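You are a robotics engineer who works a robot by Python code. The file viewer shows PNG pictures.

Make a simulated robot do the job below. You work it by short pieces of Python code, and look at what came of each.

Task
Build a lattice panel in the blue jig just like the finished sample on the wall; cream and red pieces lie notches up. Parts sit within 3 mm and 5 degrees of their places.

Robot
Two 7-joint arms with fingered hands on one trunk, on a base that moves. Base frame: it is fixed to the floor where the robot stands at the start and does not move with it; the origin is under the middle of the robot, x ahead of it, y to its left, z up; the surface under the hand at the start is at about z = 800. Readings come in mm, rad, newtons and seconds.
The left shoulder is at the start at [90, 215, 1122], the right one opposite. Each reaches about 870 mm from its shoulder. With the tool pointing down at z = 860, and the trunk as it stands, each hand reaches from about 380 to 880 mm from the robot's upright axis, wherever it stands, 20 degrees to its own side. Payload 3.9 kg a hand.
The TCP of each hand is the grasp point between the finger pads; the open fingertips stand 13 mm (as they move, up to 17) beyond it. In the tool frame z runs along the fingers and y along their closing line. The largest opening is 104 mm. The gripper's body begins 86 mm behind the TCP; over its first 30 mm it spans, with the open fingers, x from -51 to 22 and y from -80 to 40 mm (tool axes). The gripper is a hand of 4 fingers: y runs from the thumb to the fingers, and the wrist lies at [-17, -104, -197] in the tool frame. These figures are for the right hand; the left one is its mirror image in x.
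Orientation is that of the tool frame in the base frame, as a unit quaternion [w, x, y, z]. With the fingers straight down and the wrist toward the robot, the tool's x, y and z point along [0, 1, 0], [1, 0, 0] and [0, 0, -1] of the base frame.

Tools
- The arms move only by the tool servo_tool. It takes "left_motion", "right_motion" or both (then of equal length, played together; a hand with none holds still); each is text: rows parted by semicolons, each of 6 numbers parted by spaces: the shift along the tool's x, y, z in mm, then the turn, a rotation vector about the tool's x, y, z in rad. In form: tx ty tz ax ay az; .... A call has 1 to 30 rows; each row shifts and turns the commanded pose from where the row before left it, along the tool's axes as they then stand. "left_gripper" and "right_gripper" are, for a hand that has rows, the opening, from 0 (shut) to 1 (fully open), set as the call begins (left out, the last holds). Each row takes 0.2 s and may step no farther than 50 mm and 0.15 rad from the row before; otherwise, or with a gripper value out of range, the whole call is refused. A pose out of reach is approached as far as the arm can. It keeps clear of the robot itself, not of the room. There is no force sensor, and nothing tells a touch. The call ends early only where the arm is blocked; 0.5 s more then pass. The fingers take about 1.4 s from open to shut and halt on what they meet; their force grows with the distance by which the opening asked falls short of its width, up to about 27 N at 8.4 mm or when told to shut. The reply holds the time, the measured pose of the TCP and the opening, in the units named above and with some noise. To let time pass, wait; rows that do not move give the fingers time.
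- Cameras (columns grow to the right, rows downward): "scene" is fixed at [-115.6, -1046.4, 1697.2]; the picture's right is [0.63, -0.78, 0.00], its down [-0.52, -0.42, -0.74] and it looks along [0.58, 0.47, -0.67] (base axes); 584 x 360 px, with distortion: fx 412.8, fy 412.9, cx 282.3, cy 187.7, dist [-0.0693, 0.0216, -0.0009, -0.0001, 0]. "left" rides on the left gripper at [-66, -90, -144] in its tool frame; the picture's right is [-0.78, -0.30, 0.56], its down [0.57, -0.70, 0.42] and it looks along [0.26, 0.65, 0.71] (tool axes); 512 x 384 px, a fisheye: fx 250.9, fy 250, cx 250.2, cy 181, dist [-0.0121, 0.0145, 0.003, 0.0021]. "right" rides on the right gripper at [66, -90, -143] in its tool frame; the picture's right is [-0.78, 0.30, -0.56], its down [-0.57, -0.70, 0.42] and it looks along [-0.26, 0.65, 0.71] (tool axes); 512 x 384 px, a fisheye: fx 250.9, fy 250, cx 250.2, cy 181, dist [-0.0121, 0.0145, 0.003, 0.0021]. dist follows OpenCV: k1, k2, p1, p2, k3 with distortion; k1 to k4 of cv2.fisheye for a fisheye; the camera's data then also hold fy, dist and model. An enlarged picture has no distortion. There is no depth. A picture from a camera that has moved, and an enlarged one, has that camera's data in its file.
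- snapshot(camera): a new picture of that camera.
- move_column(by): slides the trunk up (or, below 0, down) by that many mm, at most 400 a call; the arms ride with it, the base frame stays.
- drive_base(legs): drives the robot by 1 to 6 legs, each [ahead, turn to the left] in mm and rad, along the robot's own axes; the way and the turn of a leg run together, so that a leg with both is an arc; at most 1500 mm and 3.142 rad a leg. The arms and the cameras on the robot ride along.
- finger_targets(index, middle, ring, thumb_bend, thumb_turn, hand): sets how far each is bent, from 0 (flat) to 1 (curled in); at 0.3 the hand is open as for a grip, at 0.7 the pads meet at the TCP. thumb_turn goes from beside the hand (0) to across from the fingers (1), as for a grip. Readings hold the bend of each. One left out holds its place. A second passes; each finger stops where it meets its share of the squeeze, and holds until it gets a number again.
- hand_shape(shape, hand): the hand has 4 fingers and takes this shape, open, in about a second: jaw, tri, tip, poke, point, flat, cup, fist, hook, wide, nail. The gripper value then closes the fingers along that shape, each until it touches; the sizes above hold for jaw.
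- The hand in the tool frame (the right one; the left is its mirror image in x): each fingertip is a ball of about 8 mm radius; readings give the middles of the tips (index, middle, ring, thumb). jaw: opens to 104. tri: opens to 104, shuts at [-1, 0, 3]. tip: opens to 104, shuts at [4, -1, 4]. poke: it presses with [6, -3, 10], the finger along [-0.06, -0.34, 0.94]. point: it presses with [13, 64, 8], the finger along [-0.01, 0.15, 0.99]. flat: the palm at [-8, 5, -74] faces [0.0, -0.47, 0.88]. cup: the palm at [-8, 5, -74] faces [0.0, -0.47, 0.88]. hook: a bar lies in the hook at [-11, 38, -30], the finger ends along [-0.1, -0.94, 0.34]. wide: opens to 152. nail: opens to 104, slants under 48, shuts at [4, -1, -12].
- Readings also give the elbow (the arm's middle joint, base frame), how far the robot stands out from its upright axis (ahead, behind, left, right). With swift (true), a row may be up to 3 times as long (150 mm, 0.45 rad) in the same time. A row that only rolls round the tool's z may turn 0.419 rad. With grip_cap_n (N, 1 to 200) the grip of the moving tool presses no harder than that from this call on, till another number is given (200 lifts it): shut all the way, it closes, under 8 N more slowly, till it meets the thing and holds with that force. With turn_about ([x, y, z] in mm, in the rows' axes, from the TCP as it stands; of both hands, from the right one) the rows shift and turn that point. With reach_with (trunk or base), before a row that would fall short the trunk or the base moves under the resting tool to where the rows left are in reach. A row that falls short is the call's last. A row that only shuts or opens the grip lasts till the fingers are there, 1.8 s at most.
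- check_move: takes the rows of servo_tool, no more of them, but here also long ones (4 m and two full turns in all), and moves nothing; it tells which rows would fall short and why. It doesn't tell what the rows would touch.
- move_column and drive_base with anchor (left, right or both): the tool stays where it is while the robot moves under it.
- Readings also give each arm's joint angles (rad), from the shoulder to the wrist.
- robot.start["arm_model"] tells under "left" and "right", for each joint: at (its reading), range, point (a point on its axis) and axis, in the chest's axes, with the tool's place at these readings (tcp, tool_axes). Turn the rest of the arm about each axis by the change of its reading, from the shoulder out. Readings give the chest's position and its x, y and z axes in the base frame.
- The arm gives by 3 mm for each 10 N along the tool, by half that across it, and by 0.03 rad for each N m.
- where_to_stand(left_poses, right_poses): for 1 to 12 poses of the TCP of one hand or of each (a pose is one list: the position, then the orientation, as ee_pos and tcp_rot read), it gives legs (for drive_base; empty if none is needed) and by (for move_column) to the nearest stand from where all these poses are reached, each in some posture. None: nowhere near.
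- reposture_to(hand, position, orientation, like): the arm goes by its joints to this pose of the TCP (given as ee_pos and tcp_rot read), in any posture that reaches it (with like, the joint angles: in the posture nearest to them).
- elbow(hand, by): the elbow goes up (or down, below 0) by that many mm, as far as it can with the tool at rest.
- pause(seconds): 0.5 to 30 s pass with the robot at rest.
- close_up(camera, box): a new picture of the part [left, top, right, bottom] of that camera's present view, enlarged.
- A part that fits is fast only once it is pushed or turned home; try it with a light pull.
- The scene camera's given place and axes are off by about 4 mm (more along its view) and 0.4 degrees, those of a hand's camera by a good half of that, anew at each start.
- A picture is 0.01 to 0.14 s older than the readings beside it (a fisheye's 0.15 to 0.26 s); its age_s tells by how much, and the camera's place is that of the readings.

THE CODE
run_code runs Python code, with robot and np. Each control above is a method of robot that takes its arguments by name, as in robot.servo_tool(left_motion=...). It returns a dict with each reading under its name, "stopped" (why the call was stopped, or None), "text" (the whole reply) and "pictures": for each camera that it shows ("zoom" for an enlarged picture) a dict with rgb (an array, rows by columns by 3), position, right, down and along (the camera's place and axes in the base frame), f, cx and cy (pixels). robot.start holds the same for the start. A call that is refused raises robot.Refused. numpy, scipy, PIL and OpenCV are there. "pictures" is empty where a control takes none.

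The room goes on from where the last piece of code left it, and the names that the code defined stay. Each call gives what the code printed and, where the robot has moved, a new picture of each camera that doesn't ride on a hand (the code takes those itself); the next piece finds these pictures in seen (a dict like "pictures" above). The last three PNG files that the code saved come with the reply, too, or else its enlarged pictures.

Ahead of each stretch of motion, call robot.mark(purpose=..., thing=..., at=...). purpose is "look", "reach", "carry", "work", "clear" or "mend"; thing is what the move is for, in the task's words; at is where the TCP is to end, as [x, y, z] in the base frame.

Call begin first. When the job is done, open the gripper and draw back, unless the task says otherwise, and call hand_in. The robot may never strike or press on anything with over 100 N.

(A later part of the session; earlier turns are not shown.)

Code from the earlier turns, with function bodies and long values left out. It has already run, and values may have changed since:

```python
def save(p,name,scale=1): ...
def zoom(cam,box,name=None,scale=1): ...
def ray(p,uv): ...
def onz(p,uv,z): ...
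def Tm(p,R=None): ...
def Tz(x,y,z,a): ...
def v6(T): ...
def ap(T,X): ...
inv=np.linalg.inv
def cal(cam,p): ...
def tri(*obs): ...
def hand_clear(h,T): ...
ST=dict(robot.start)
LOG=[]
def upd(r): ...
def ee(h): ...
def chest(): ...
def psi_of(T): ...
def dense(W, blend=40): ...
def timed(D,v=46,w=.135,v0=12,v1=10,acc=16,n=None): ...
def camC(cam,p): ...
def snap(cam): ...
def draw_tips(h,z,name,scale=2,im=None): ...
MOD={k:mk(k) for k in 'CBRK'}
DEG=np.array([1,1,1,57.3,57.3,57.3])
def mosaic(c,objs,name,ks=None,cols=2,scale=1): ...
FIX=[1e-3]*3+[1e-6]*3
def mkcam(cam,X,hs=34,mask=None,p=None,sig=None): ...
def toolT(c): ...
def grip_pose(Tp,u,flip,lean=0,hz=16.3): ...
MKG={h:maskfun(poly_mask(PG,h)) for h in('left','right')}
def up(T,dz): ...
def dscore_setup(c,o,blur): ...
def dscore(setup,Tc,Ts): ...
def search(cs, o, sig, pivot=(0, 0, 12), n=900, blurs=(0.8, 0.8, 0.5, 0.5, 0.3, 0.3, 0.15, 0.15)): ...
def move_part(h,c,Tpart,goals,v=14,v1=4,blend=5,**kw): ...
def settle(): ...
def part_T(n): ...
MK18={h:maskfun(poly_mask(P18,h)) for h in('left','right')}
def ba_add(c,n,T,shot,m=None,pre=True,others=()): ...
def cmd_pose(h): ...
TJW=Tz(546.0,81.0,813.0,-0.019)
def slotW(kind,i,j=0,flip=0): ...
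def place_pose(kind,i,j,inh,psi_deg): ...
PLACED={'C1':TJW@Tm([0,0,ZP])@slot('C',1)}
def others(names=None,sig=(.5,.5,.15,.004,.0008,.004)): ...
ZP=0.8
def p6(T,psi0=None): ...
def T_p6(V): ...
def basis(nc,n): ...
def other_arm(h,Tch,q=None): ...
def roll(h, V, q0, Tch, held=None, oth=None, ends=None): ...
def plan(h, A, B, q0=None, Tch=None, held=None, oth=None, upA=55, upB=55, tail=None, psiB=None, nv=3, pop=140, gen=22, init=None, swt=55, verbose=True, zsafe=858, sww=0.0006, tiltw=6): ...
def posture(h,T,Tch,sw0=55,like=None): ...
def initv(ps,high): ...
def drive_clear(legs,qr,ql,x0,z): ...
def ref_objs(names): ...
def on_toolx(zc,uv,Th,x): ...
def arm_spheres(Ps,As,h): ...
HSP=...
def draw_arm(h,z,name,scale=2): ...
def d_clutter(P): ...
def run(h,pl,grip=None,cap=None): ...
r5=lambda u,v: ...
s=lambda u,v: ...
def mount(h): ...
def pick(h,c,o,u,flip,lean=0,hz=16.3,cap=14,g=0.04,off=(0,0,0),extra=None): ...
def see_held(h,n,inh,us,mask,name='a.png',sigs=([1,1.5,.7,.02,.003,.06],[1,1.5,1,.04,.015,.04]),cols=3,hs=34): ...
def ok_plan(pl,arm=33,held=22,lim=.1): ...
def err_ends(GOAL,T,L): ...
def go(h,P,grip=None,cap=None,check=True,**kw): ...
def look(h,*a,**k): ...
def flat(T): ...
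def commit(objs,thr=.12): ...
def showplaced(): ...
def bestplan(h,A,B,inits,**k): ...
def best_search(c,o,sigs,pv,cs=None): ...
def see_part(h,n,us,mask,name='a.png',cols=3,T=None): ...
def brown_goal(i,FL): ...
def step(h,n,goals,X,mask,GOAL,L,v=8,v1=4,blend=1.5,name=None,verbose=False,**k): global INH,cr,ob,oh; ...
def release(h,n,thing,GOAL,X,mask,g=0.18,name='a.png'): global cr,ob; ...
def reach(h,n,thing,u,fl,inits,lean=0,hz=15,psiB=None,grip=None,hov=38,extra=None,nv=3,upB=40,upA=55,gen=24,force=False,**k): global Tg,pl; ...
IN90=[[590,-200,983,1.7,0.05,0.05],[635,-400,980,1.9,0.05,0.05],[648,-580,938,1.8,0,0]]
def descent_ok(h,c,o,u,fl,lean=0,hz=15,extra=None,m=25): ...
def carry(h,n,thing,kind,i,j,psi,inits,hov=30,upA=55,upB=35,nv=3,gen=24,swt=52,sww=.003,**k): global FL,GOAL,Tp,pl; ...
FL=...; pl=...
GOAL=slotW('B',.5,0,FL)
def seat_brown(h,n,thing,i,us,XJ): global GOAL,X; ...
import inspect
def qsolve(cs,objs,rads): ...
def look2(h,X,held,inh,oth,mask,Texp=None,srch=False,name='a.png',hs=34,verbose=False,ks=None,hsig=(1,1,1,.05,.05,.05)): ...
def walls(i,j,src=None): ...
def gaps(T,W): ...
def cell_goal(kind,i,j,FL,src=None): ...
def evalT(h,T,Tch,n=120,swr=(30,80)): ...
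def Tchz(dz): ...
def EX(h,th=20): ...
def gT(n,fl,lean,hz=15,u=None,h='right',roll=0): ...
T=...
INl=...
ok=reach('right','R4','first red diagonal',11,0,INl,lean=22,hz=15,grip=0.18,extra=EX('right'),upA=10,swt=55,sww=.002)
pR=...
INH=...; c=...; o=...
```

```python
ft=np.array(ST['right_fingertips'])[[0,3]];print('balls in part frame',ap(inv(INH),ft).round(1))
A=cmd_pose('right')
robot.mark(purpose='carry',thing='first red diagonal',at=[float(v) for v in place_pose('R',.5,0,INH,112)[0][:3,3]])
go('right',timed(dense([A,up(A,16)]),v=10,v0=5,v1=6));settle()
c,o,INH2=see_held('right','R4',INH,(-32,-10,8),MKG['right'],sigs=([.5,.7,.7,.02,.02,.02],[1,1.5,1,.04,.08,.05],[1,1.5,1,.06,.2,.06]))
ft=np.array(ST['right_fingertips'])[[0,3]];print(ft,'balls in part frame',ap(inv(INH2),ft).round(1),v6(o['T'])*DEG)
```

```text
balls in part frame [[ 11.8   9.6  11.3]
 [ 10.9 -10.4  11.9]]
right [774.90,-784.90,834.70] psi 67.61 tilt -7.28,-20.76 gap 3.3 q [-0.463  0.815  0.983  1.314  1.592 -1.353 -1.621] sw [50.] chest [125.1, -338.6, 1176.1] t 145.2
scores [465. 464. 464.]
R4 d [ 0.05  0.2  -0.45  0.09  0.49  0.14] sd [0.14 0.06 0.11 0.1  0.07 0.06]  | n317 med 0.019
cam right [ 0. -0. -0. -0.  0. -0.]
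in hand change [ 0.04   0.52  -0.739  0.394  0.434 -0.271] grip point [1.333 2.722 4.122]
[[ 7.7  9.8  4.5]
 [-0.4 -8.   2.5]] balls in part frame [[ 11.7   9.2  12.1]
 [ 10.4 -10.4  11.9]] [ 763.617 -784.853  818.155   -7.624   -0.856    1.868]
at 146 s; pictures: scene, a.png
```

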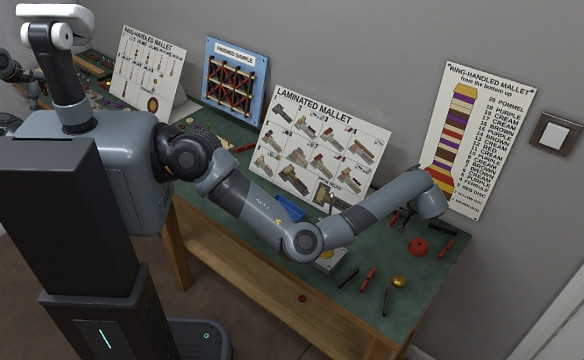

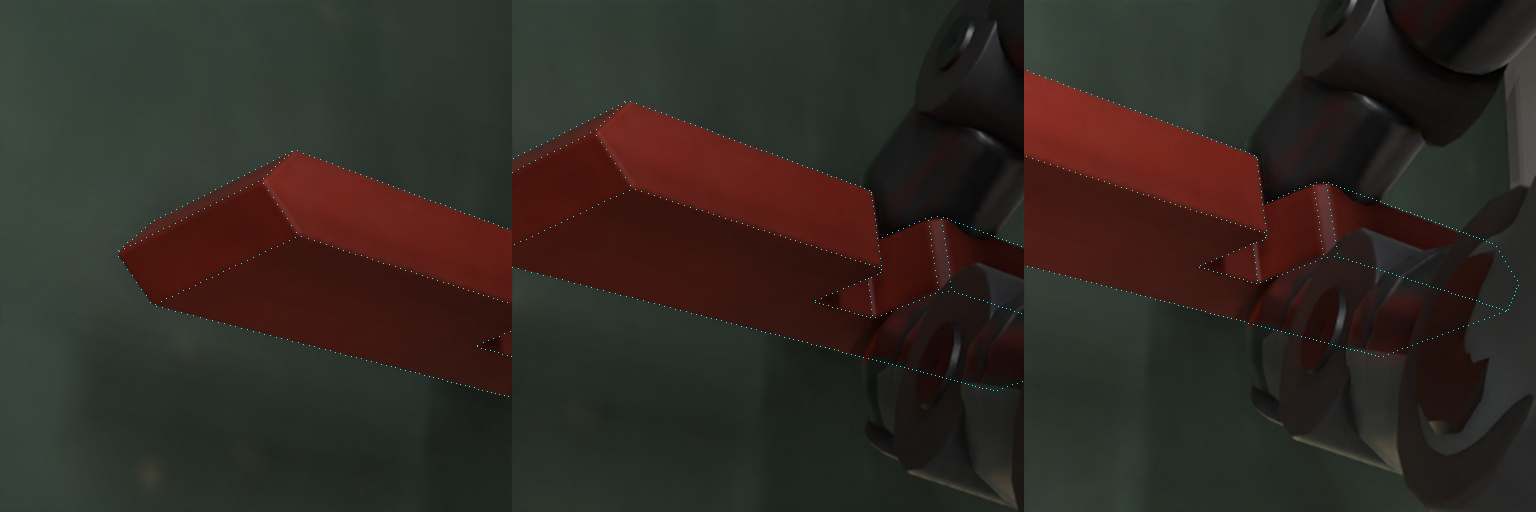

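```python
INH=INH2;print('bar normal in tool',INH[:3,1].round(3));INH_R4=INH.copy()
OUTl=[[[651,-751,977,1.49,-.04,-.05],[667,-493,987,1.78,.07,0],[640,-200,970,1.9,.1,-.05]],[[651,-751,977,1.49,-.04,-.1],[650,-450,987,1.78,.07,-.1],[600,-150,950,1.9,.05,-.2]]]
ok=carry('right','R4','first red diagonal','R',.5,0,110,OUTl,hov=30,upA=35)
def cellX(i,j):
    return list(ap(TJW,[[68*i+a,68*j+b,12] for a in(-30,30) for b in(-30,30)]))
if ok:
    sg=np.sign(ap(inv(INH),[3.7,0,3.5])[0])
    X=list(ap(up(GOAL,30),[[-32*sg,0,9],[-8*sg,0,9]]))+cellX(.5,0)+list(ap(TJW,[[-68,-34,10],[-68,34,10],[-68,112,8],[-68,-112,8]]))
    cr,ob=look2('right',X,'R4',INH,others(),MKG['right'],Texp=pl['P'][-1],srch=True,verbose=True);oh=ob[-1]
    print(v6(inv(GOAL)@oh['T'])*DEG);save(cr['p'],'b.png',2)
```

```text
bar normal in tool [0.469 0.879 0.086]
[591.31,86.57,829.85] psi 108.84 tilt -13.86,-16.81
[np.float64(16.9), np.float64(17.0)]
cost 16.9 rows 26 arm 44 hand 39 clut 56 self 187 held 35 lim 0.25(j6) err 0.030 sw 55 zmax 984 tilt 21 [ 0.741  0.508 -0.963  1.581  0.818 -0.659 -0.268] [[654.83, -761.75, 970.86, 1.38, 0.03, -0.07], [661.03, -520.57, 994.36, 1.66, 0.21, 0.09], [644.08, -227.06, 954.52, 1.87, 0.11, 0.05]]
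right [591.80,87.00,857.90] psi 108.95 tilt -13.93,-16.71 gap 3.2 q [ 0.744  0.513 -0.908  1.637  0.829 -0.735 -0.271] sw [53.] chest [125.2, -337.4, 1175.9] t 151.3
predicted q [ 0.768  0.533 -0.938  1.638  0.833 -0.715 -0.24 ] sw [55.]
[[6.7, 8.5, 4.6], [-10.7, -3.5, -58.2], [-29.6, -4.3, -64.8], [0.4, -8.6, 3.1]]
scores [561. 357. 562.]
J d [-0.  0. -0.  0.  0.  0.] sd [0. 0. 0. 0. 0. 0.]  | n401 med 0.028
C1 d [-0.24  0.27  0.09  0.07  0.    0.13] sd [0.15 0.09 0.13 0.12 0.05 0.05]  | n173 med 0.038
C2 d [ 0.07  0.22  0.12 -0.3  -0.03 -0.07] sd [0.15 0.05 0.1  0.09 0.03 0.02]  | n379 med 0.031
C3 d [-0.14 -0.05 -0.08  0.12 -0.    0.05] sd [0.14 0.06 0.09 0.08 0.03 0.02]  | n430 med 0.044
B1 d [ 0.19 -0.23  0.17 -0.36 -0.01 -0.07] sd [0.05 0.08 0.05 0.09 0.03 0.03]  | n288 med 0.025
B2 d [ 0.16 -0.23  0.32 -0.25 -0.02 -0.16] sd [0.04 0.09 0.05 0.13 0.04 0.05]  | n281 med 0.036
B3 d [ 0.  0.  0.  0.  0. -0.] sd [0.5  0.5  0.15 0.23 0.05 0.23] 
R4 d [-0.04 -0.3   0.32  0.23 -0.05 -0.11] sd [0.14 0.09 0.1  0.08 0.07 0.06]  | n437 med 0.031
cam right [ 0.39  0.27 -0.13  0.04 -0.07  0.07]

in hand change [-0.147  1.105 -0.067  4.435  0.17  -3.665] sd [0.136 0.085 0.102 0.082 0.07  0.055]
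tool vs expected [-0.865  0.425  1.216 -0.065  0.138 -0.194]
[ 1.152  1.138 29.17   4.473  0.254 -3.436]
at 152 s; pictures: scene, a.png, b.png
```

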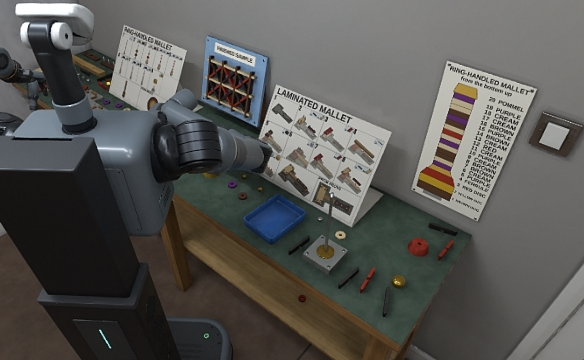

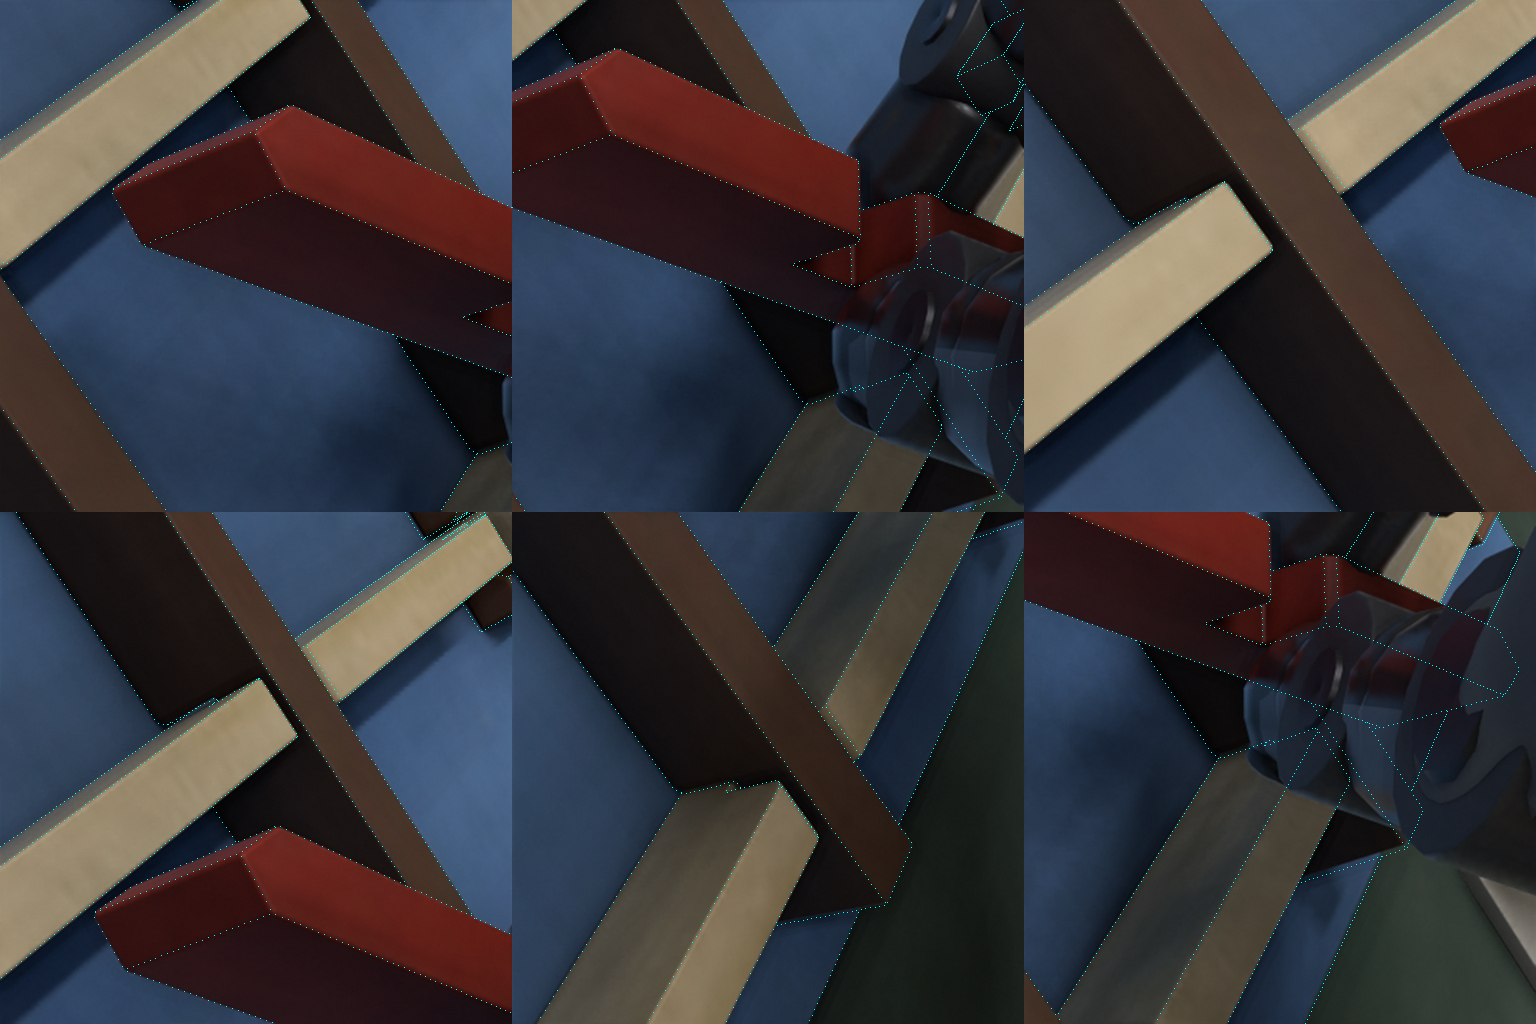

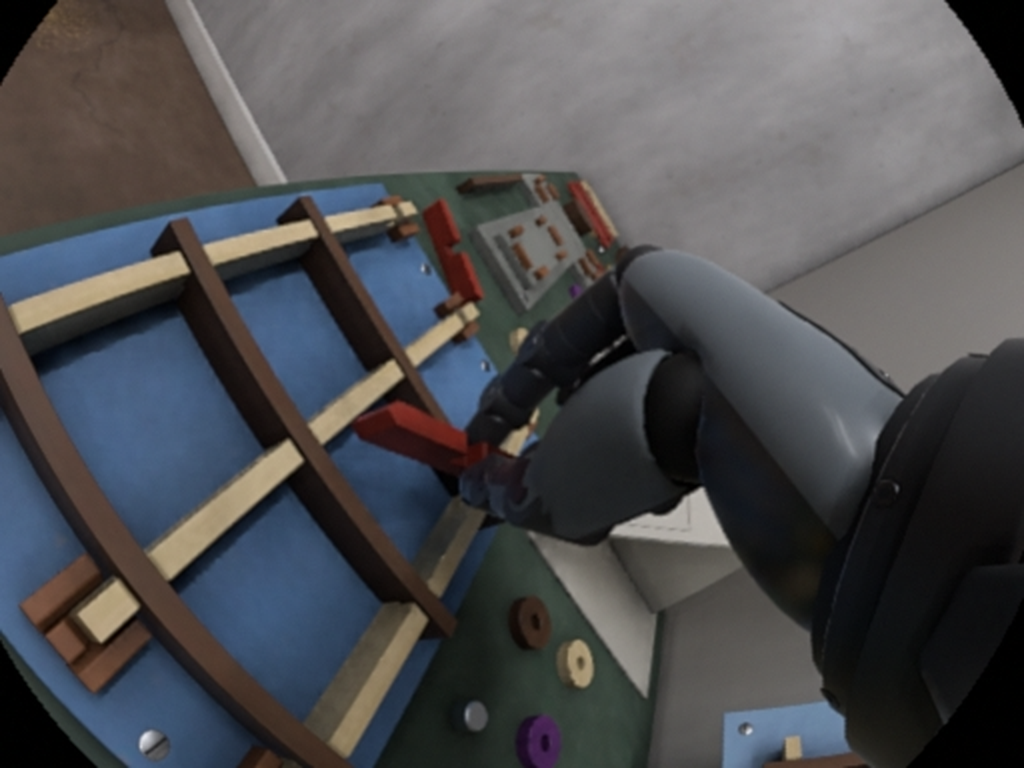

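```python
def fingers(h,g):
    # spheres of index and thumb in the tool frame; g = outward travel of each tip from the closed grip
    S=np.array([[7,9+g,4.5,8],[7.7,16+.9*g,-1.5,8],[8.5,23+.75*g,-7+.3*g,8.3],[9.3,28+.6*g,-17+.3*g,8],[10,33+.45*g,-28+.2*g,9.5],[0,-9-g,3,9],[0,-13-.9*g,-7,10],[0,-20-.75*g,-18,11.5]],float)
    if h=='left':S[:,0]*=-1
    return S
def d_boxes(P,src):
    D=[]
    for n,T in src.items():
        L=np.abs(MOD[n[0]][0][...,0]).max();q=ap(inv(T),P)-[0,0,8.71];e=np.abs(q)-[L,3.9,8.71];D.append(np.linalg.norm(np.clip(e,0,None),axis=-1)+np.minimum(e.max(-1),0))
    return np.min(D,0)
def fclear(h,Tt,g,src=None,skip=()):
    S=fingers(h,g);P=ap(Tt,S[:,:3]);src={n:T for n,T in(PLACED if src is None else src).items() if n not in skip}
    return np.minimum(d_boxes(P,src),P[:,2]-TJW[2,3]-ZP)-S[:,3]
def others(names=None,sig=(.4,.4,.06,.002,.0005,.003)): return [dict(name=n,m=MOD[n[0]],T=T.copy(),sig=list(sig) if n[0] in 'CB' else [.6,.6,.08,.006,.002,.012]) for n,T in PLACED.items() if names is None or n in names]
def cur(ob): return {o['name']:flat(o['T']) for o in ob if o['name'] in PLACED}
def step2(h,n,goals,X,mask,GOAL,cell,v=8,v1=3,blend=1.5,name=None,**k):
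    global cr,ob,oh,INH
    INH,Texp=move_part(h,cr,oh['T'],goals,v=v,v1=v1,blend=blend);settle()
    cr,ob=look2(h,X,n,INH,others(),mask,Texp=Texp,name=name,**k);oh=ob[-1]
    W=walls(*cell,cur(ob));g=gaps(oh['T'],W)
    print('part vs goal',v6(inv(GOAL)@oh['T'])*DEG,'gaps',dict(zip([w[0] for w in W],g.round(2).tolist())));return g
cr['T']=cr['T0'].copy();oo=[ob[0]]+others()+[oh];print(qsolve([cr],oo,(.5,.35,.25,.25)));ob=oo
GOAL=cell_goal('R',.5,0,FL,cur(ob));INH=inv(toolT(cr))@oh['T']
for hh in(0,2,4,6):print(hh,fclear('right',up(GOAL,hh)@inv(INH),0).round(1),fclear('right',up(GOAL,hh)@inv(INH),5).round(1))
X=list(ap(up(GOAL,15),[[-32*sg,0,9],[-8*sg,0,9]]))+cellX(.5,0)+list(ap(TJW,[[-68,-34,10],[-68,34,10],[-68,112,8],[0,-112,8]]))
g=step2('right','R4',[up(GOAL,24),up(GOAL,19.5)],X,MKG['right'],GOAL,(.5,0),v=5,name='a.png')
```

```text
J d [-0.  0. -0.  0. -0.  0.] sd [0. 0. 0. 0. 0. 0.]  | n400 med 0.036
C1 d [-0.27  0.35  0.01  0.02  0.    0.08] sd [0.11 0.06 0.06 0.09 0.03 0.05]  | n173 med 0.038
C2 d [ 0.06  0.19  0.03 -0.2  -0.   -0.09] sd [0.1  0.05 0.05 0.07 0.02 0.02]  | n380 med 0.034
C3 d [-0.02 -0.04 -0.03  0.06 -0.01  0.05] sd [0.1  0.05 0.05 0.07 0.02 0.02]  | n430 med 0.043
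B1 d [ 0.13 -0.16  0.02 -0.21 -0.01 -0.08] sd [0.05 0.07 0.04 0.08 0.02 0.03]  | n288 med 0.030
B2 d [ 0.14 -0.11  0.17 -0.15  0.01 -0.13] sd [0.04 0.08 0.04 0.09 0.03 0.05]  | n284 med 0.034
B3 d [ 0.  0.  0.  0.  0. -0.] sd [0.4  0.4  0.06 0.11 0.03 0.17] 
R4 d [-0.07 -0.26  0.19  0.26 -0.09 -0.13] sd [0.13 0.08 0.1  0.08 0.07 0.06]  | n436 med 0.031
cam right [ 0.12  0.3  -0.08  0.04 -0.02  0.08]

cell goal shift [-0.2  -0.34 -0.  ] {'C1': np.float64(0.78), 'C2': np.float64(0.78), 'B1': np.float64(0.65), 'B2': np.float64(0.65)}
0 [ 3.6  3.3  1.3  9.6 18.4  3.1  6.4  7.2] [ 3.2 -0.6 -1.6  8.  17.6  2.2  4.5  4.3]
2 [ 5.6  3.6  2.8 11.5 20.4  5.1  6.9  8.5] [ 3.2  0.   0.3 10.  19.6  4.2  4.9  5.8]
4 [ 7.6  4.2  4.4 13.4 22.4  6.4  7.6 10. ] [ 3.2  1.1  2.2 12.  21.6  4.4  5.7  7.4]
6 [ 7.7  5.1  6.2 15.3 24.4  6.4  8.5 11.6] [ 3.2  2.4  4.1 14.  23.6  4.4  6.6  9.1]
right [589.30,86.70,850.10] psi 112.64 tilt -9.74,-18.88 gap 2.4 q [ 0.784  0.513 -0.948  1.614  0.855 -0.77  -0.332] sw [55.] chest [125.3, -337.4, 1175.9] t 152.8
J n652 0.038; C1 n149 0.036; C2 n488 0.036; C3 n422 0.034; B1 n325 0.026; B2 n230 0.042; B3 n60 0.047; R4 n220 0.085;
in hand change [-2.369 -2.361  2.635 -2.668 -0.188 -0.295] sd [0.25  0.132 0.197 0.163 0.108 0.118]
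tool vs expected [-0.02  -0.498 -1.376  0.235 -0.121  0.202]
part vs goal [-3.019 -2.844 23.336 -2.842 -0.194 -0.579] gaps {'C1': 0.78, 'C2': 0.41, 'B1': -3.43, 'B2': 5.28}
at 153 s; pictures: scene, a.png
```

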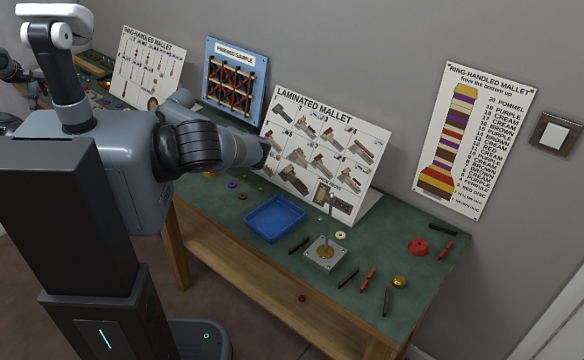

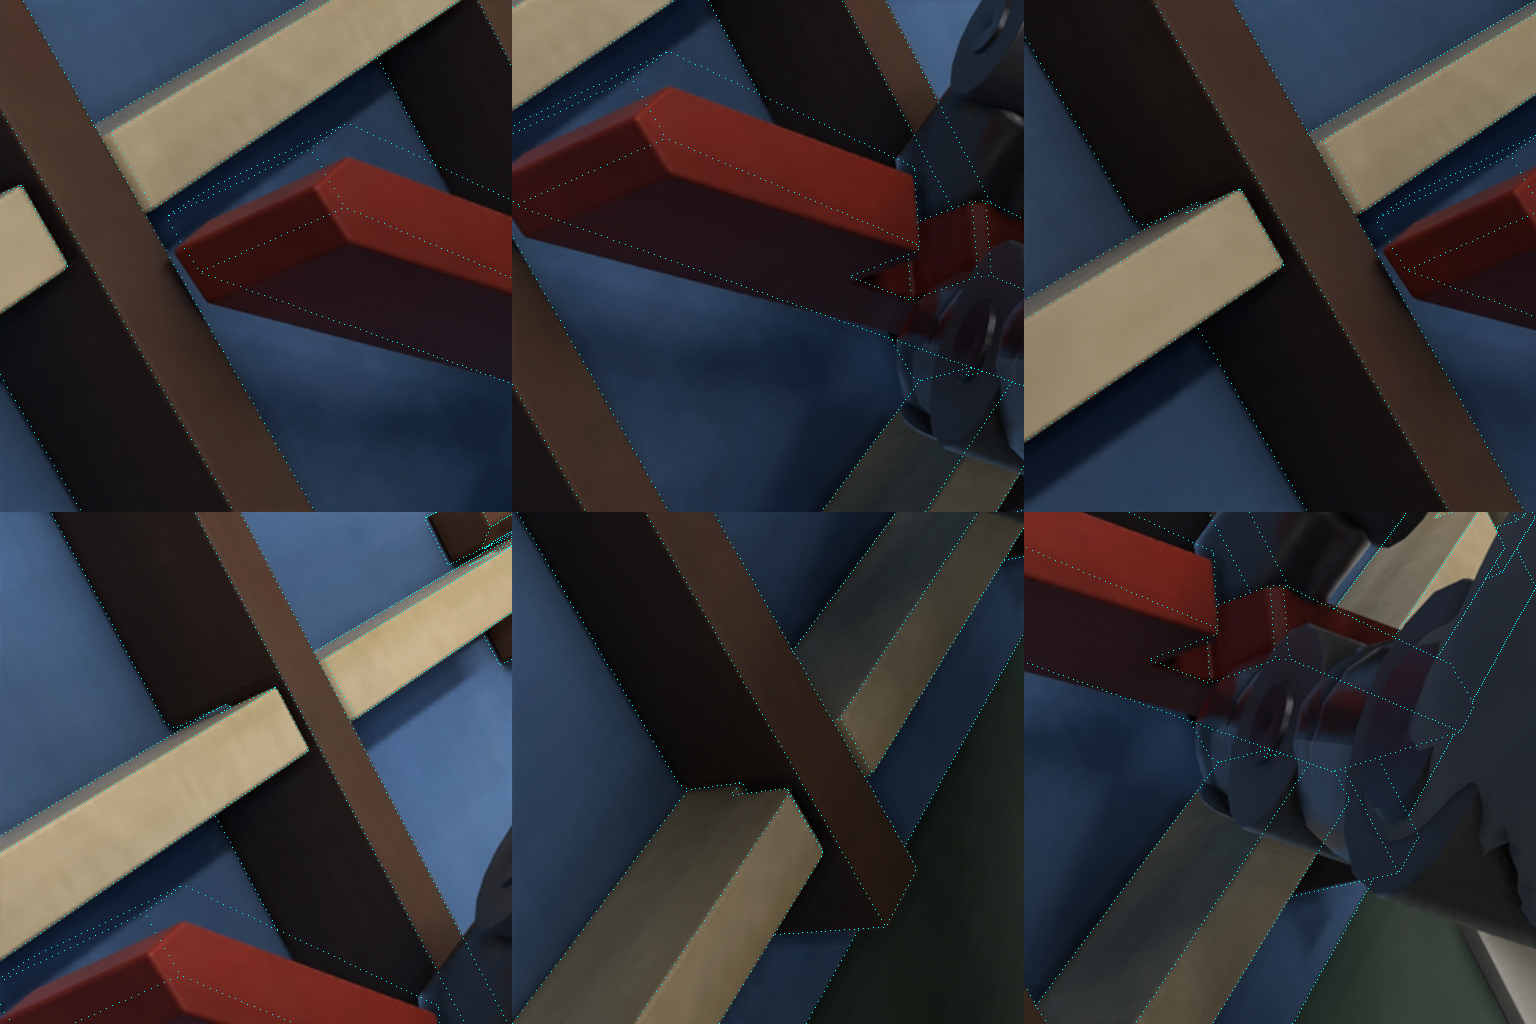

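```python
print(ST['right_fingertips'],[k for k in ST if 'right' in k]);print({k:ST[k] for k in ST if 'right' in k and ('bend' in k or 'finger' in k)})
cr,ob=look2('right',X,'R4',INH,others(),MKG['right'],srch=True);oh=ob[-1];I1=inv(toolT(cr))@oh['T'];print('normal',I1[:3,1].round(3),v6(inv(GOAL)@oh['T'])*DEG,v6(inv(INH_R4)@I1)*DEG)
for e in LOG[-8:]:
    try:print({k:e[k] for k in e if k in('clock','right_fingertips') or ('right' in k and 'bend' in k)})
    except Exception as x:print(str(e)[:300])
```

```text
[[6.7, 8.5, 4.6], [-10.7, -3.5, -58.2], [-29.6, -4.3, -64.8], [-1.2, -8.3, 3.4]] ['right_ee_pos', 'right_tcp_rot', 'right_finger_gap', 'right_shape', 'right_bend', 'right_fingertips', 'right_joint angles', 'right_elbow', "right joints allow a turn about the tool's z of"]
{'right_finger_gap': 2.4, 'right_bend': [0.69, 1.0, 1.0, 0.7, 1.0], 'right_fingertips': [[6.7, 8.5, 4.6], [-10.7, -3.5, -58.2], [-29.6, -4.3, -64.8], [-1.2, -8.3, 3.4]]}
scores [350. 382. 364.]
J n654 0.038; C1 n149 0.039; C2 n476 0.034; C3 n421 0.037; B1 n325 0.027; B2 n238 0.042; B3 n60 0.042; R4 n264 0.088;
in hand change [  3.867  -0.165  -1.004   0.58  -13.333  -6.01 ] sd [0.156 0.088 0.202 0.201 0.162 0.085]
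normal [0.293 0.954 0.053] [  3.227  -0.69   19.695   0.373 -13.358  -6.272] [  3.703   0.769  -1.101   4.554 -12.95  -10.178]
{'clock': 142.6, 'right_bend': [0.63, 0.93, 0.95, 0.64, 1.0], 'right_fingertips': [[8.5, 16.2, 4.6], [-11.0, -4.5, -45.5], [-29.8, -7.4, -53.7], [-0.5, -18.0, 3.6]]}
{'clock': 144.1, 'right_bend': [0.69, 0.97, 0.99, 0.69, 1.0], 'right_fingertips': [[7.7, 9.8, 4.5], [-11.3, -3.3, -51.1], [-30.8, -6.5, -58.0], [-1.2, -8.0, 1.8]]}
{'clock': 145.2, 'right_bend': [0.69, 1.0, 1.0, 0.7, 1.0], 'right_fingertips': [[7.7, 9.8, 4.5], [-11.6, -2.3, -56.8], [-29.9, -4.7, -63.6], [-0.4, -8.0, 2.5]]}
{'clock': 145.7, 'right_bend': [0.69, 1.0, 1.0, 0.7, 1.0], 'right_fingertips': [[7.7, 9.8, 4.5], [-11.6, -2.3, -56.8], [-29.9, -4.7, -63.6], [-0.4, -8.0, 2.5]]}
{'clock': 151.3, 'right_bend': [0.7, 1.0, 1.0, 0.7, 1.0], 'right_fingertips': [[6.7, 8.5, 4.6], [-10.7, -3.5, -58.2], [-29.6, -4.3, -64.8], [0.4, -8.6, 3.1]]}
{'clock': 151.8, 'right_bend': [0.7, 1.0, 1.0, 0.7, 1.0], 'right_fingertips': [[6.7, 8.5, 4.6], [-10.7, -3.5, -58.2], [-29.6, -4.3, -64.8], [0.4, -8.6, 3.1]]}
{'clock': 152.8, 'right_bend': [0.69, 1.0, 1.0, 0.7, 1.0], 'right_fingertips': [[6.7, 8.5, 4.6], [-10.7, -3.5, -58.2], [-29.6, -4.3, -64.8], [-1.2, -8.3, 3.4]]}
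{'clock': 153.3, 'right_bend': [0.69, 1.0, 1.0, 0.7, 1.0], 'right_fingertips': [[6.7, 8.5, 4.6], [-10.7, -3.5, -58.2], [-29.6, -4.3, -64.8], [-1.2, -8.3, 3.4]]}
at 153 s; pictures: a.png
```

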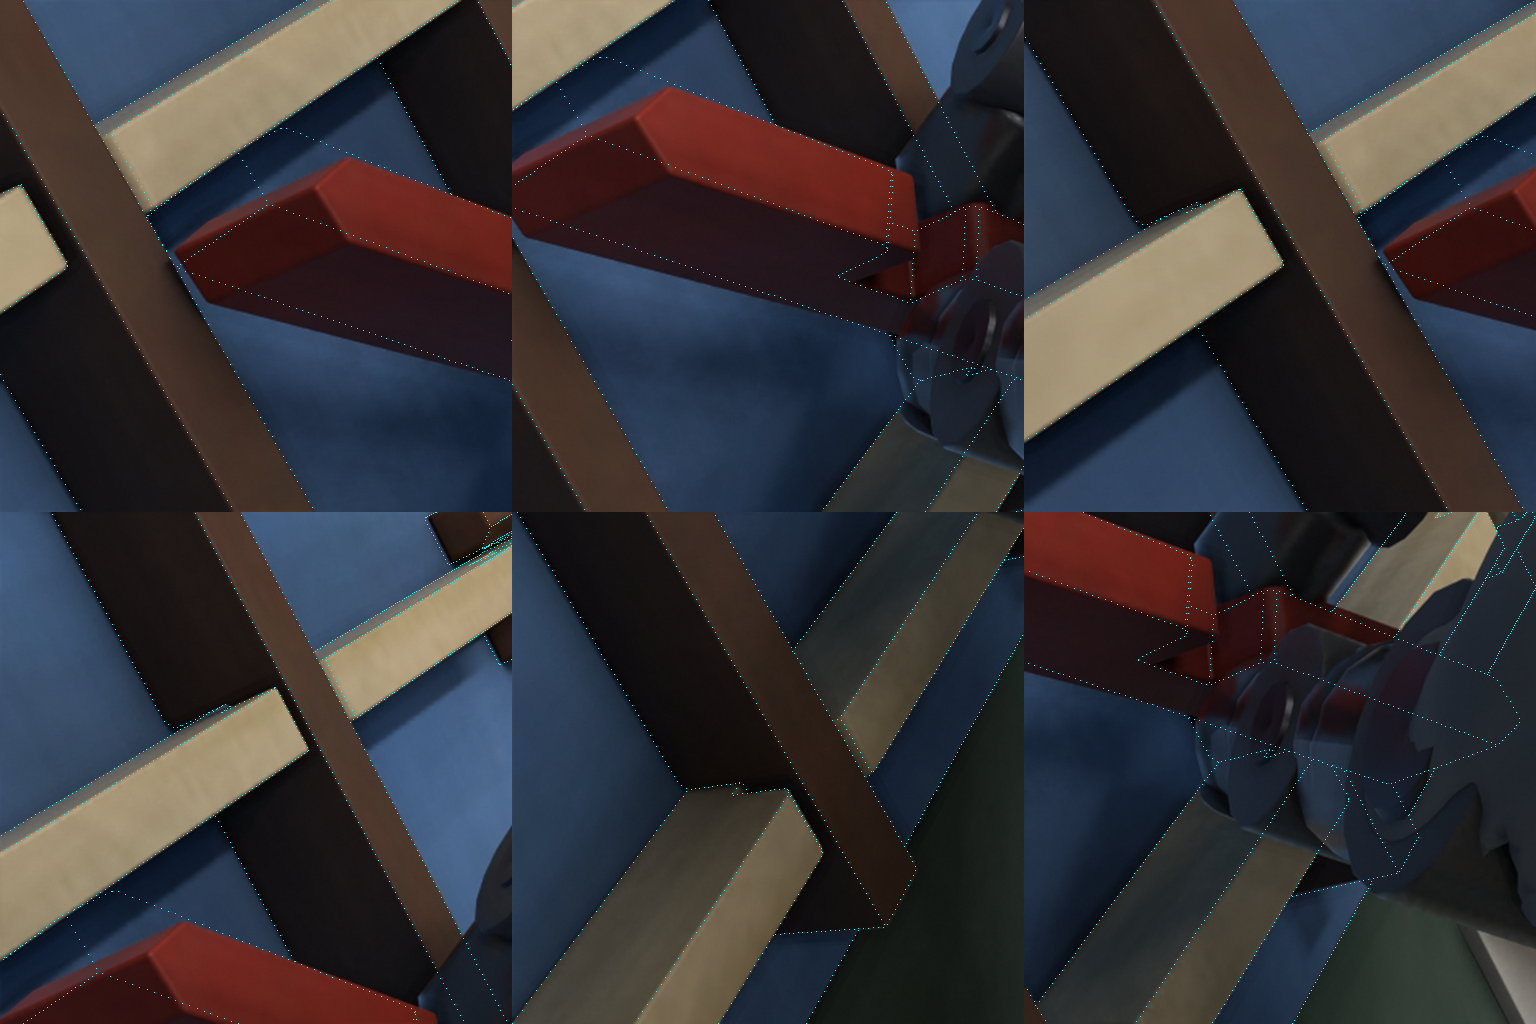

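```python
def held_only(h,n,inh,us,mask,wide=True,name=None):
    p=snap(h);T=camC(h,p)@inv(mount(h))@inh;c=mkcam(h,ap(T,[[u,0,9] for u in us]),mask=mask,p=p,sig=FIX);gu=ap(inv(inh),[3.7 if h=='right' else -3.7,0,3.5])[0]
    o=dict(name=n,m=MOD[n[0]],T=T.copy(),sig=[3,3,3,.1,.1,.1]);R=[]
    for yaw in((0,-.05,.05,-.1,.1) if wide else(0,)):
        o['T']=T@Tm([gu,0,12])@Tz(0,0,0,yaw)@Tm([-gu,0,-12]);search([c],o,[.4,.6,.5,.04,.012,.025],pivot=(gu,0,12),n=700,blurs=(1.,1.,.6,.6,.4,.4,.25,.15));R.append(o['T'].copy())
    sc=[dscore(dscore_setup(c,dict(o,T=T_),.15),c['T'],T_[None])[0] for T_ in R];o['T']=R[int(np.argmax(sc))];qsolve([c],[o],(.6,.45,.35,.25,.25))
    if name:mosaic(c,[o],name,cols=3)
    new=inv(toolT(c))@o['T'];print(np.round(sc),'n',o['n'],o['med'],'vs prior',v6(inv(inh)@new)*DEG,'tips',np.array(ST[h+'_fingertips'])[[0,3]].tolist());return new
I2=held_only('right','R4',INH,(-32*sg,-8*sg),MKG['right'],name='a.png')
for k in range(4):
    upd(robot.pause(seconds=0.7));held_only('right','R4',I2,(-32*sg,-8*sg),MKG['right'])
```

```text
[559. 294. 559. 295. 569.] n 233 0.024 vs prior [ 0.506 -1.126  0.269 -2.2   -0.451  3.419] tips [[6.7, 8.5, 4.6], [-1.2, -8.3, 3.4]]
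[561. 562. 561. 298. 562.] n 233 0.034 vs prior [ 0.072 -0.153  0.32   0.038 -0.564 -0.286] tips [[8.0, 8.1, 3.5], [-1.2, -8.3, 3.4]]
[577. 577. 576. 576. 586.] n 237 0.03 vs prior [-0.206  0.322  0.059 -0.108 -0.039 -1.618] tips [[8.0, 8.1, 3.5], [0.5, -9.0, 2.8]]
[559. 559. 557. 557. 567.] n 238 0.031 vs prior [-0.197  0.342  0.046 -0.149 -0.034 -1.586] tips [[8.0, 8.1, 3.5], [0.5, -9.0, 2.8]]
[553. 555. 555. 553. 563.] n 237 0.033 vs prior [-0.205  0.315  0.057 -0.133 -0.03  -1.628] tips [[8.0, 8.1, 3.5], [0.5, -9.0, 2.8]]
at 156 s; pictures: scene, a.png
```

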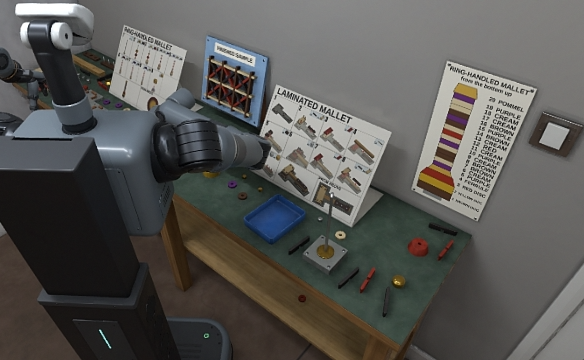

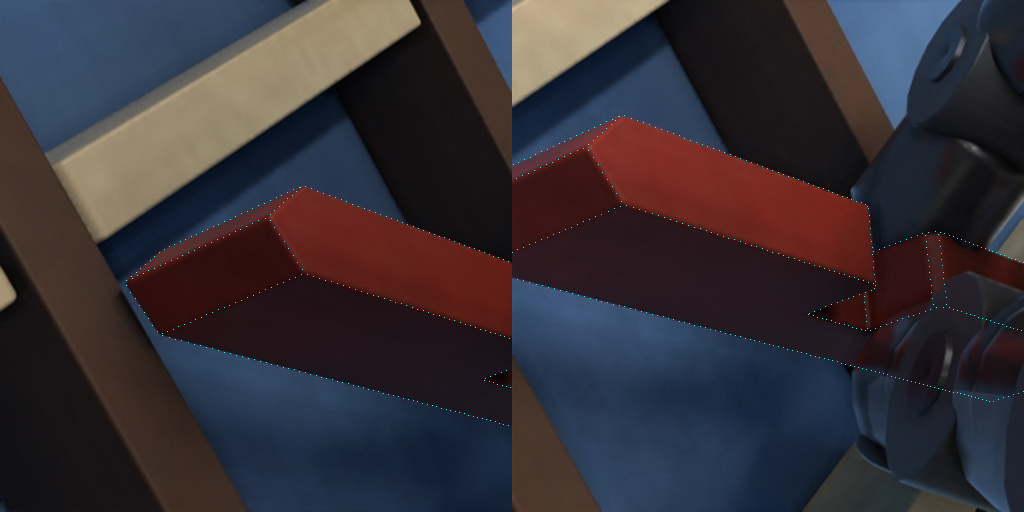

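```python
INH=held_only('right','R4',I2,(-32*sg,-8*sg),MKG['right'],wide=False)
cr,ob=look2('right',X,'R4',INH,others(),MKG['right']);oh=ob[-1]
GOAL=cell_goal('R',.5,0,FL,cur(ob));print(v6(inv(GOAL)@oh['T'])*DEG)
def step2(h,n,goals,X,mask,GOAL,cell,v=8,v1=3,blend=1.5,name=None,**k):
    global cr,ob,oh,INH
    INH,Texp=move_part(h,cr,oh['T'],goals,v=v,v1=v1,blend=blend);settle();return meas2(h,n,X,mask,GOAL,cell,Texp,name,**k)
def meas2(h,n,X,mask,GOAL,cell,Texp=None,name=None,**k):
    global cr,ob,oh,INH
    cr,ob=look2(h,X,n,INH,others(),mask,Texp=Texp,name=name,**k);oh=ob[-1]
    dv=v6(inv(INH)@inv(toolT(cr))@oh['T'])
    if oh['med']>.05 or np.abs(dv[:3]).max()>.7 or np.abs(dv[3:]).max()>.02:
        s=np.sign(ap(inv(INH),[3.7 if h=='right' else -3.7,0,3.5])[0]);I=held_only(h,n,INH,(-32*s,-8*s),mask)
        cr,ob=look2(h,X,n,I,others(),mask,name=name,**k);oh=ob[-1]
    W=walls(*cell,cur(ob));g=gaps(oh['T'],W)
    print('part vs goal',v6(inv(GOAL)@oh['T'])*DEG,'gaps',dict(zip([w[0] for w in W],g.round(2).tolist())));return g
g=step2('right','R4',[up(GOAL,19)],X,MKG['right'],GOAL,(.5,0),v=4,name='a.png')
```

```text
[562.] n 235 0.033 vs prior [-0.25   0.216  0.372 -0.049 -0.379 -1.703] tips [[8.0, 8.1, 3.5], [0.5, -9.0, 2.8]]
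J n649 0.035; C1 n150 0.039; C2 n486 0.039; C3 n422 0.035; B1 n325 0.028; B2 n234 0.039; B3 n59 0.048; R4 n424 0.035;
in hand change [-0.034 -0.075  0.08  -0.032 -0.029 -0.015] sd [0.114 0.055 0.1   0.086 0.075 0.054]
cell goal shift [ 0.01 -0.24 -0.  ] {'C1': np.float64(0.89), 'C2': np.float64(0.89), 'B1': np.float64(0.7), 'B2': np.float64(0.7)}
[-0.631 -1.657 21.463 -2.443 -0.883  1.42 ]
right [590.70,86.80,847.00] psi 110.86 tilt -11.74,-17.04 gap 3.2 q [ 0.764  0.508 -0.93   1.607  0.866 -0.744 -0.316] sw [54.] chest [125.2, -337.3, 1175.9] t 157.0
J n669 0.041; C1 n134 0.035; C2 n511 0.035; C3 n429 0.029; B1 n305 0.021; B2 n234 0.045; B3 n63 0.028; R4 n424 0.035;
in hand change [ 0.073  0.045 -0.075  0.02  -0.029 -0.044] sd [0.115 0.055 0.101 0.086 0.075 0.054]
tool vs expected [-0.233  0.038 -0.257 -0.207  0.006  0.084]
part vs goal [ 0.22   0.024 19.232  0.229 -0.107 -0.062] gaps {'C1': 0.62, 'C2': 1.02, 'B1': 1.1, 'B2': 0.43}
at 157 s; pictures: scene, a.png
```

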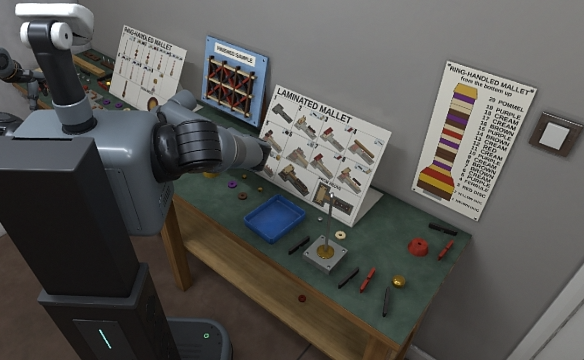

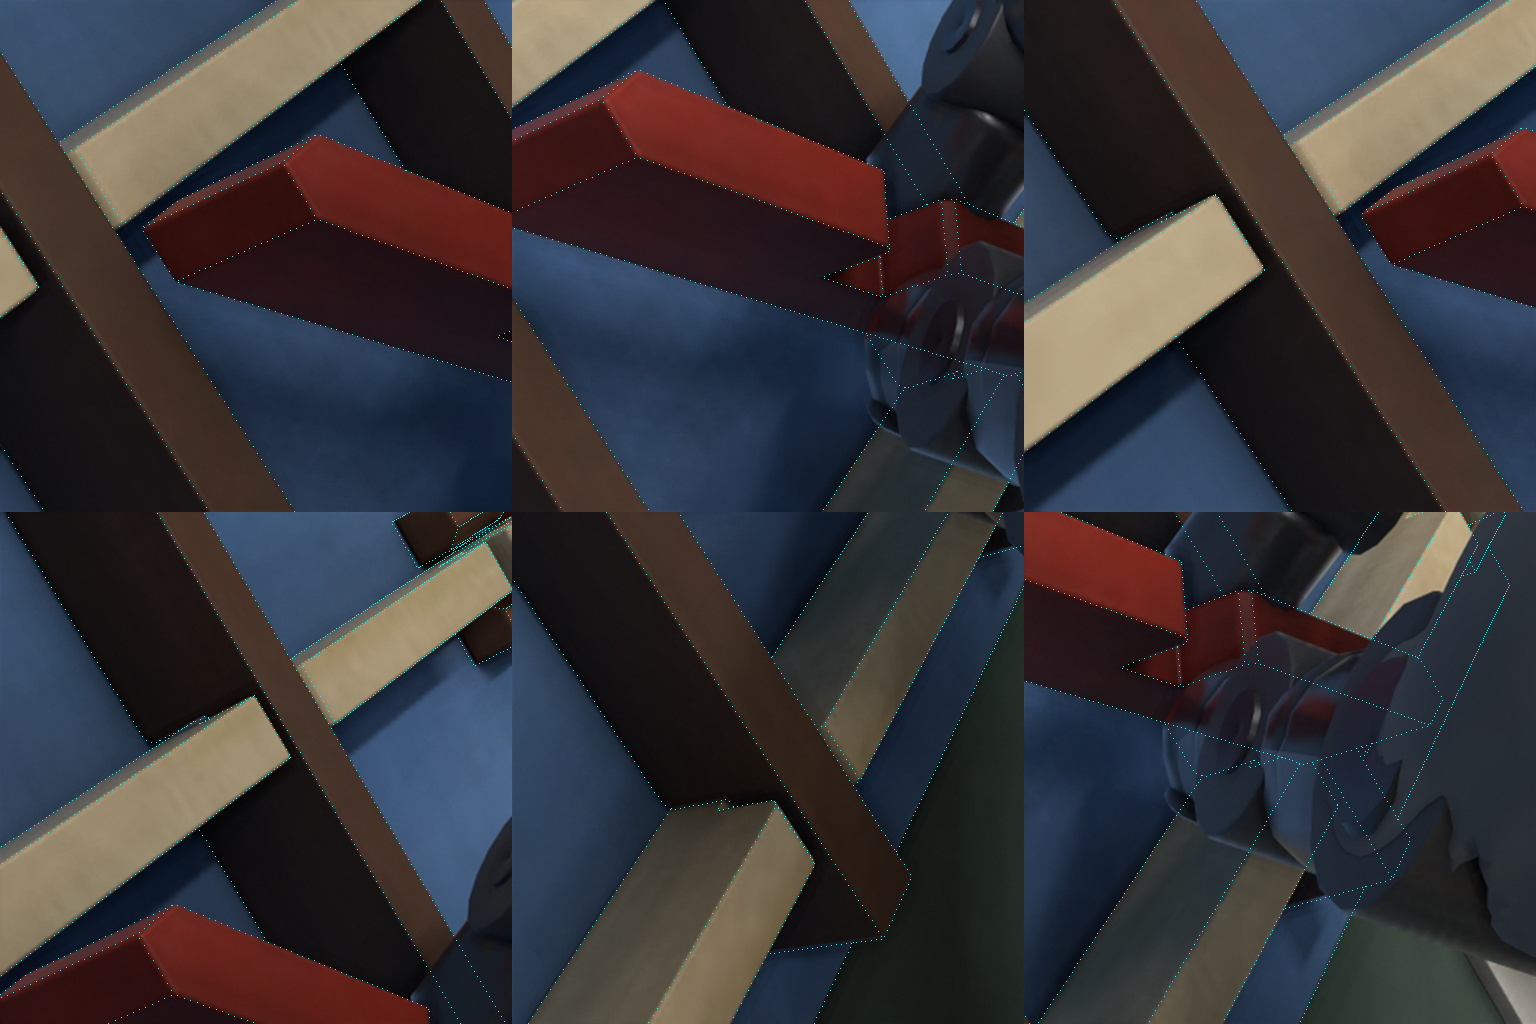

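```python
g=step2('right','R4',[up(GOAL,18),up(GOAL,13)],X,MKG['right'],GOAL,(.5,0),v=3,blend=.5)
d=v6(inv(GOAL)@oh['T'])
if abs(d[2]-13)<1.5 and abs(d[4])<.02:
    g=step2('right','R4',[up(GOAL,2.5)],X,MKG['right'],GOAL,(.5,0),v=5,name='a.png')
else:mosaic(cr,ob,'a.png',cols=3,ks=range(6))
```

```text
right [590.40,87.80,842.00] psi 110.98 tilt -11.72,-17.05 gap 3.2 q [ 0.761  0.503 -0.935  1.595  0.86  -0.733 -0.323] sw [54.] chest [125.1, -337.6, 1175.9] t 158.3
J n640 0.037; C1 n115 0.036; C2 n490 0.032; C3 n430 0.026; B1 n297 0.020; B2 n232 0.047; B3 n56 0.041; R4 n189 0.092;
in hand change [-0.967 -0.156  0.609  0.419  1.501  0.543] sd [0.265 0.124 0.197 0.151 0.093 0.101]
tool vs expected [-0.126  0.5   -0.274 -0.221 -0.08   0.088]
[436. 301. 437. 306. 283.] n 133 0.045 vs prior [ -1.404  -1.002   1.026 -15.818   3.873  -0.302] tips [[8.0, 8.1, 3.5], [-0.4, -7.8, 3.6]]
J n640 0.035; C1 n115 0.039; C2 n491 0.033; C3 n430 0.027; B1 n300 0.021; B2 n218 0.049; B3 n56 0.041; R4 n248 0.062;
in hand change [ 0.045  0.045 -0.036  0.011  0.    -0.036] sd [0.296 0.189 0.164 0.176 0.099 0.161]
part vs goal [ -1.115  -0.534  14.317 -15.609   3.724  -0.386] gaps {'C1': 0.83, 'C2': 0.13, 'B1': 0.21, 'B2': 2.49}
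at 159 s; pictures: scene, a.png
```

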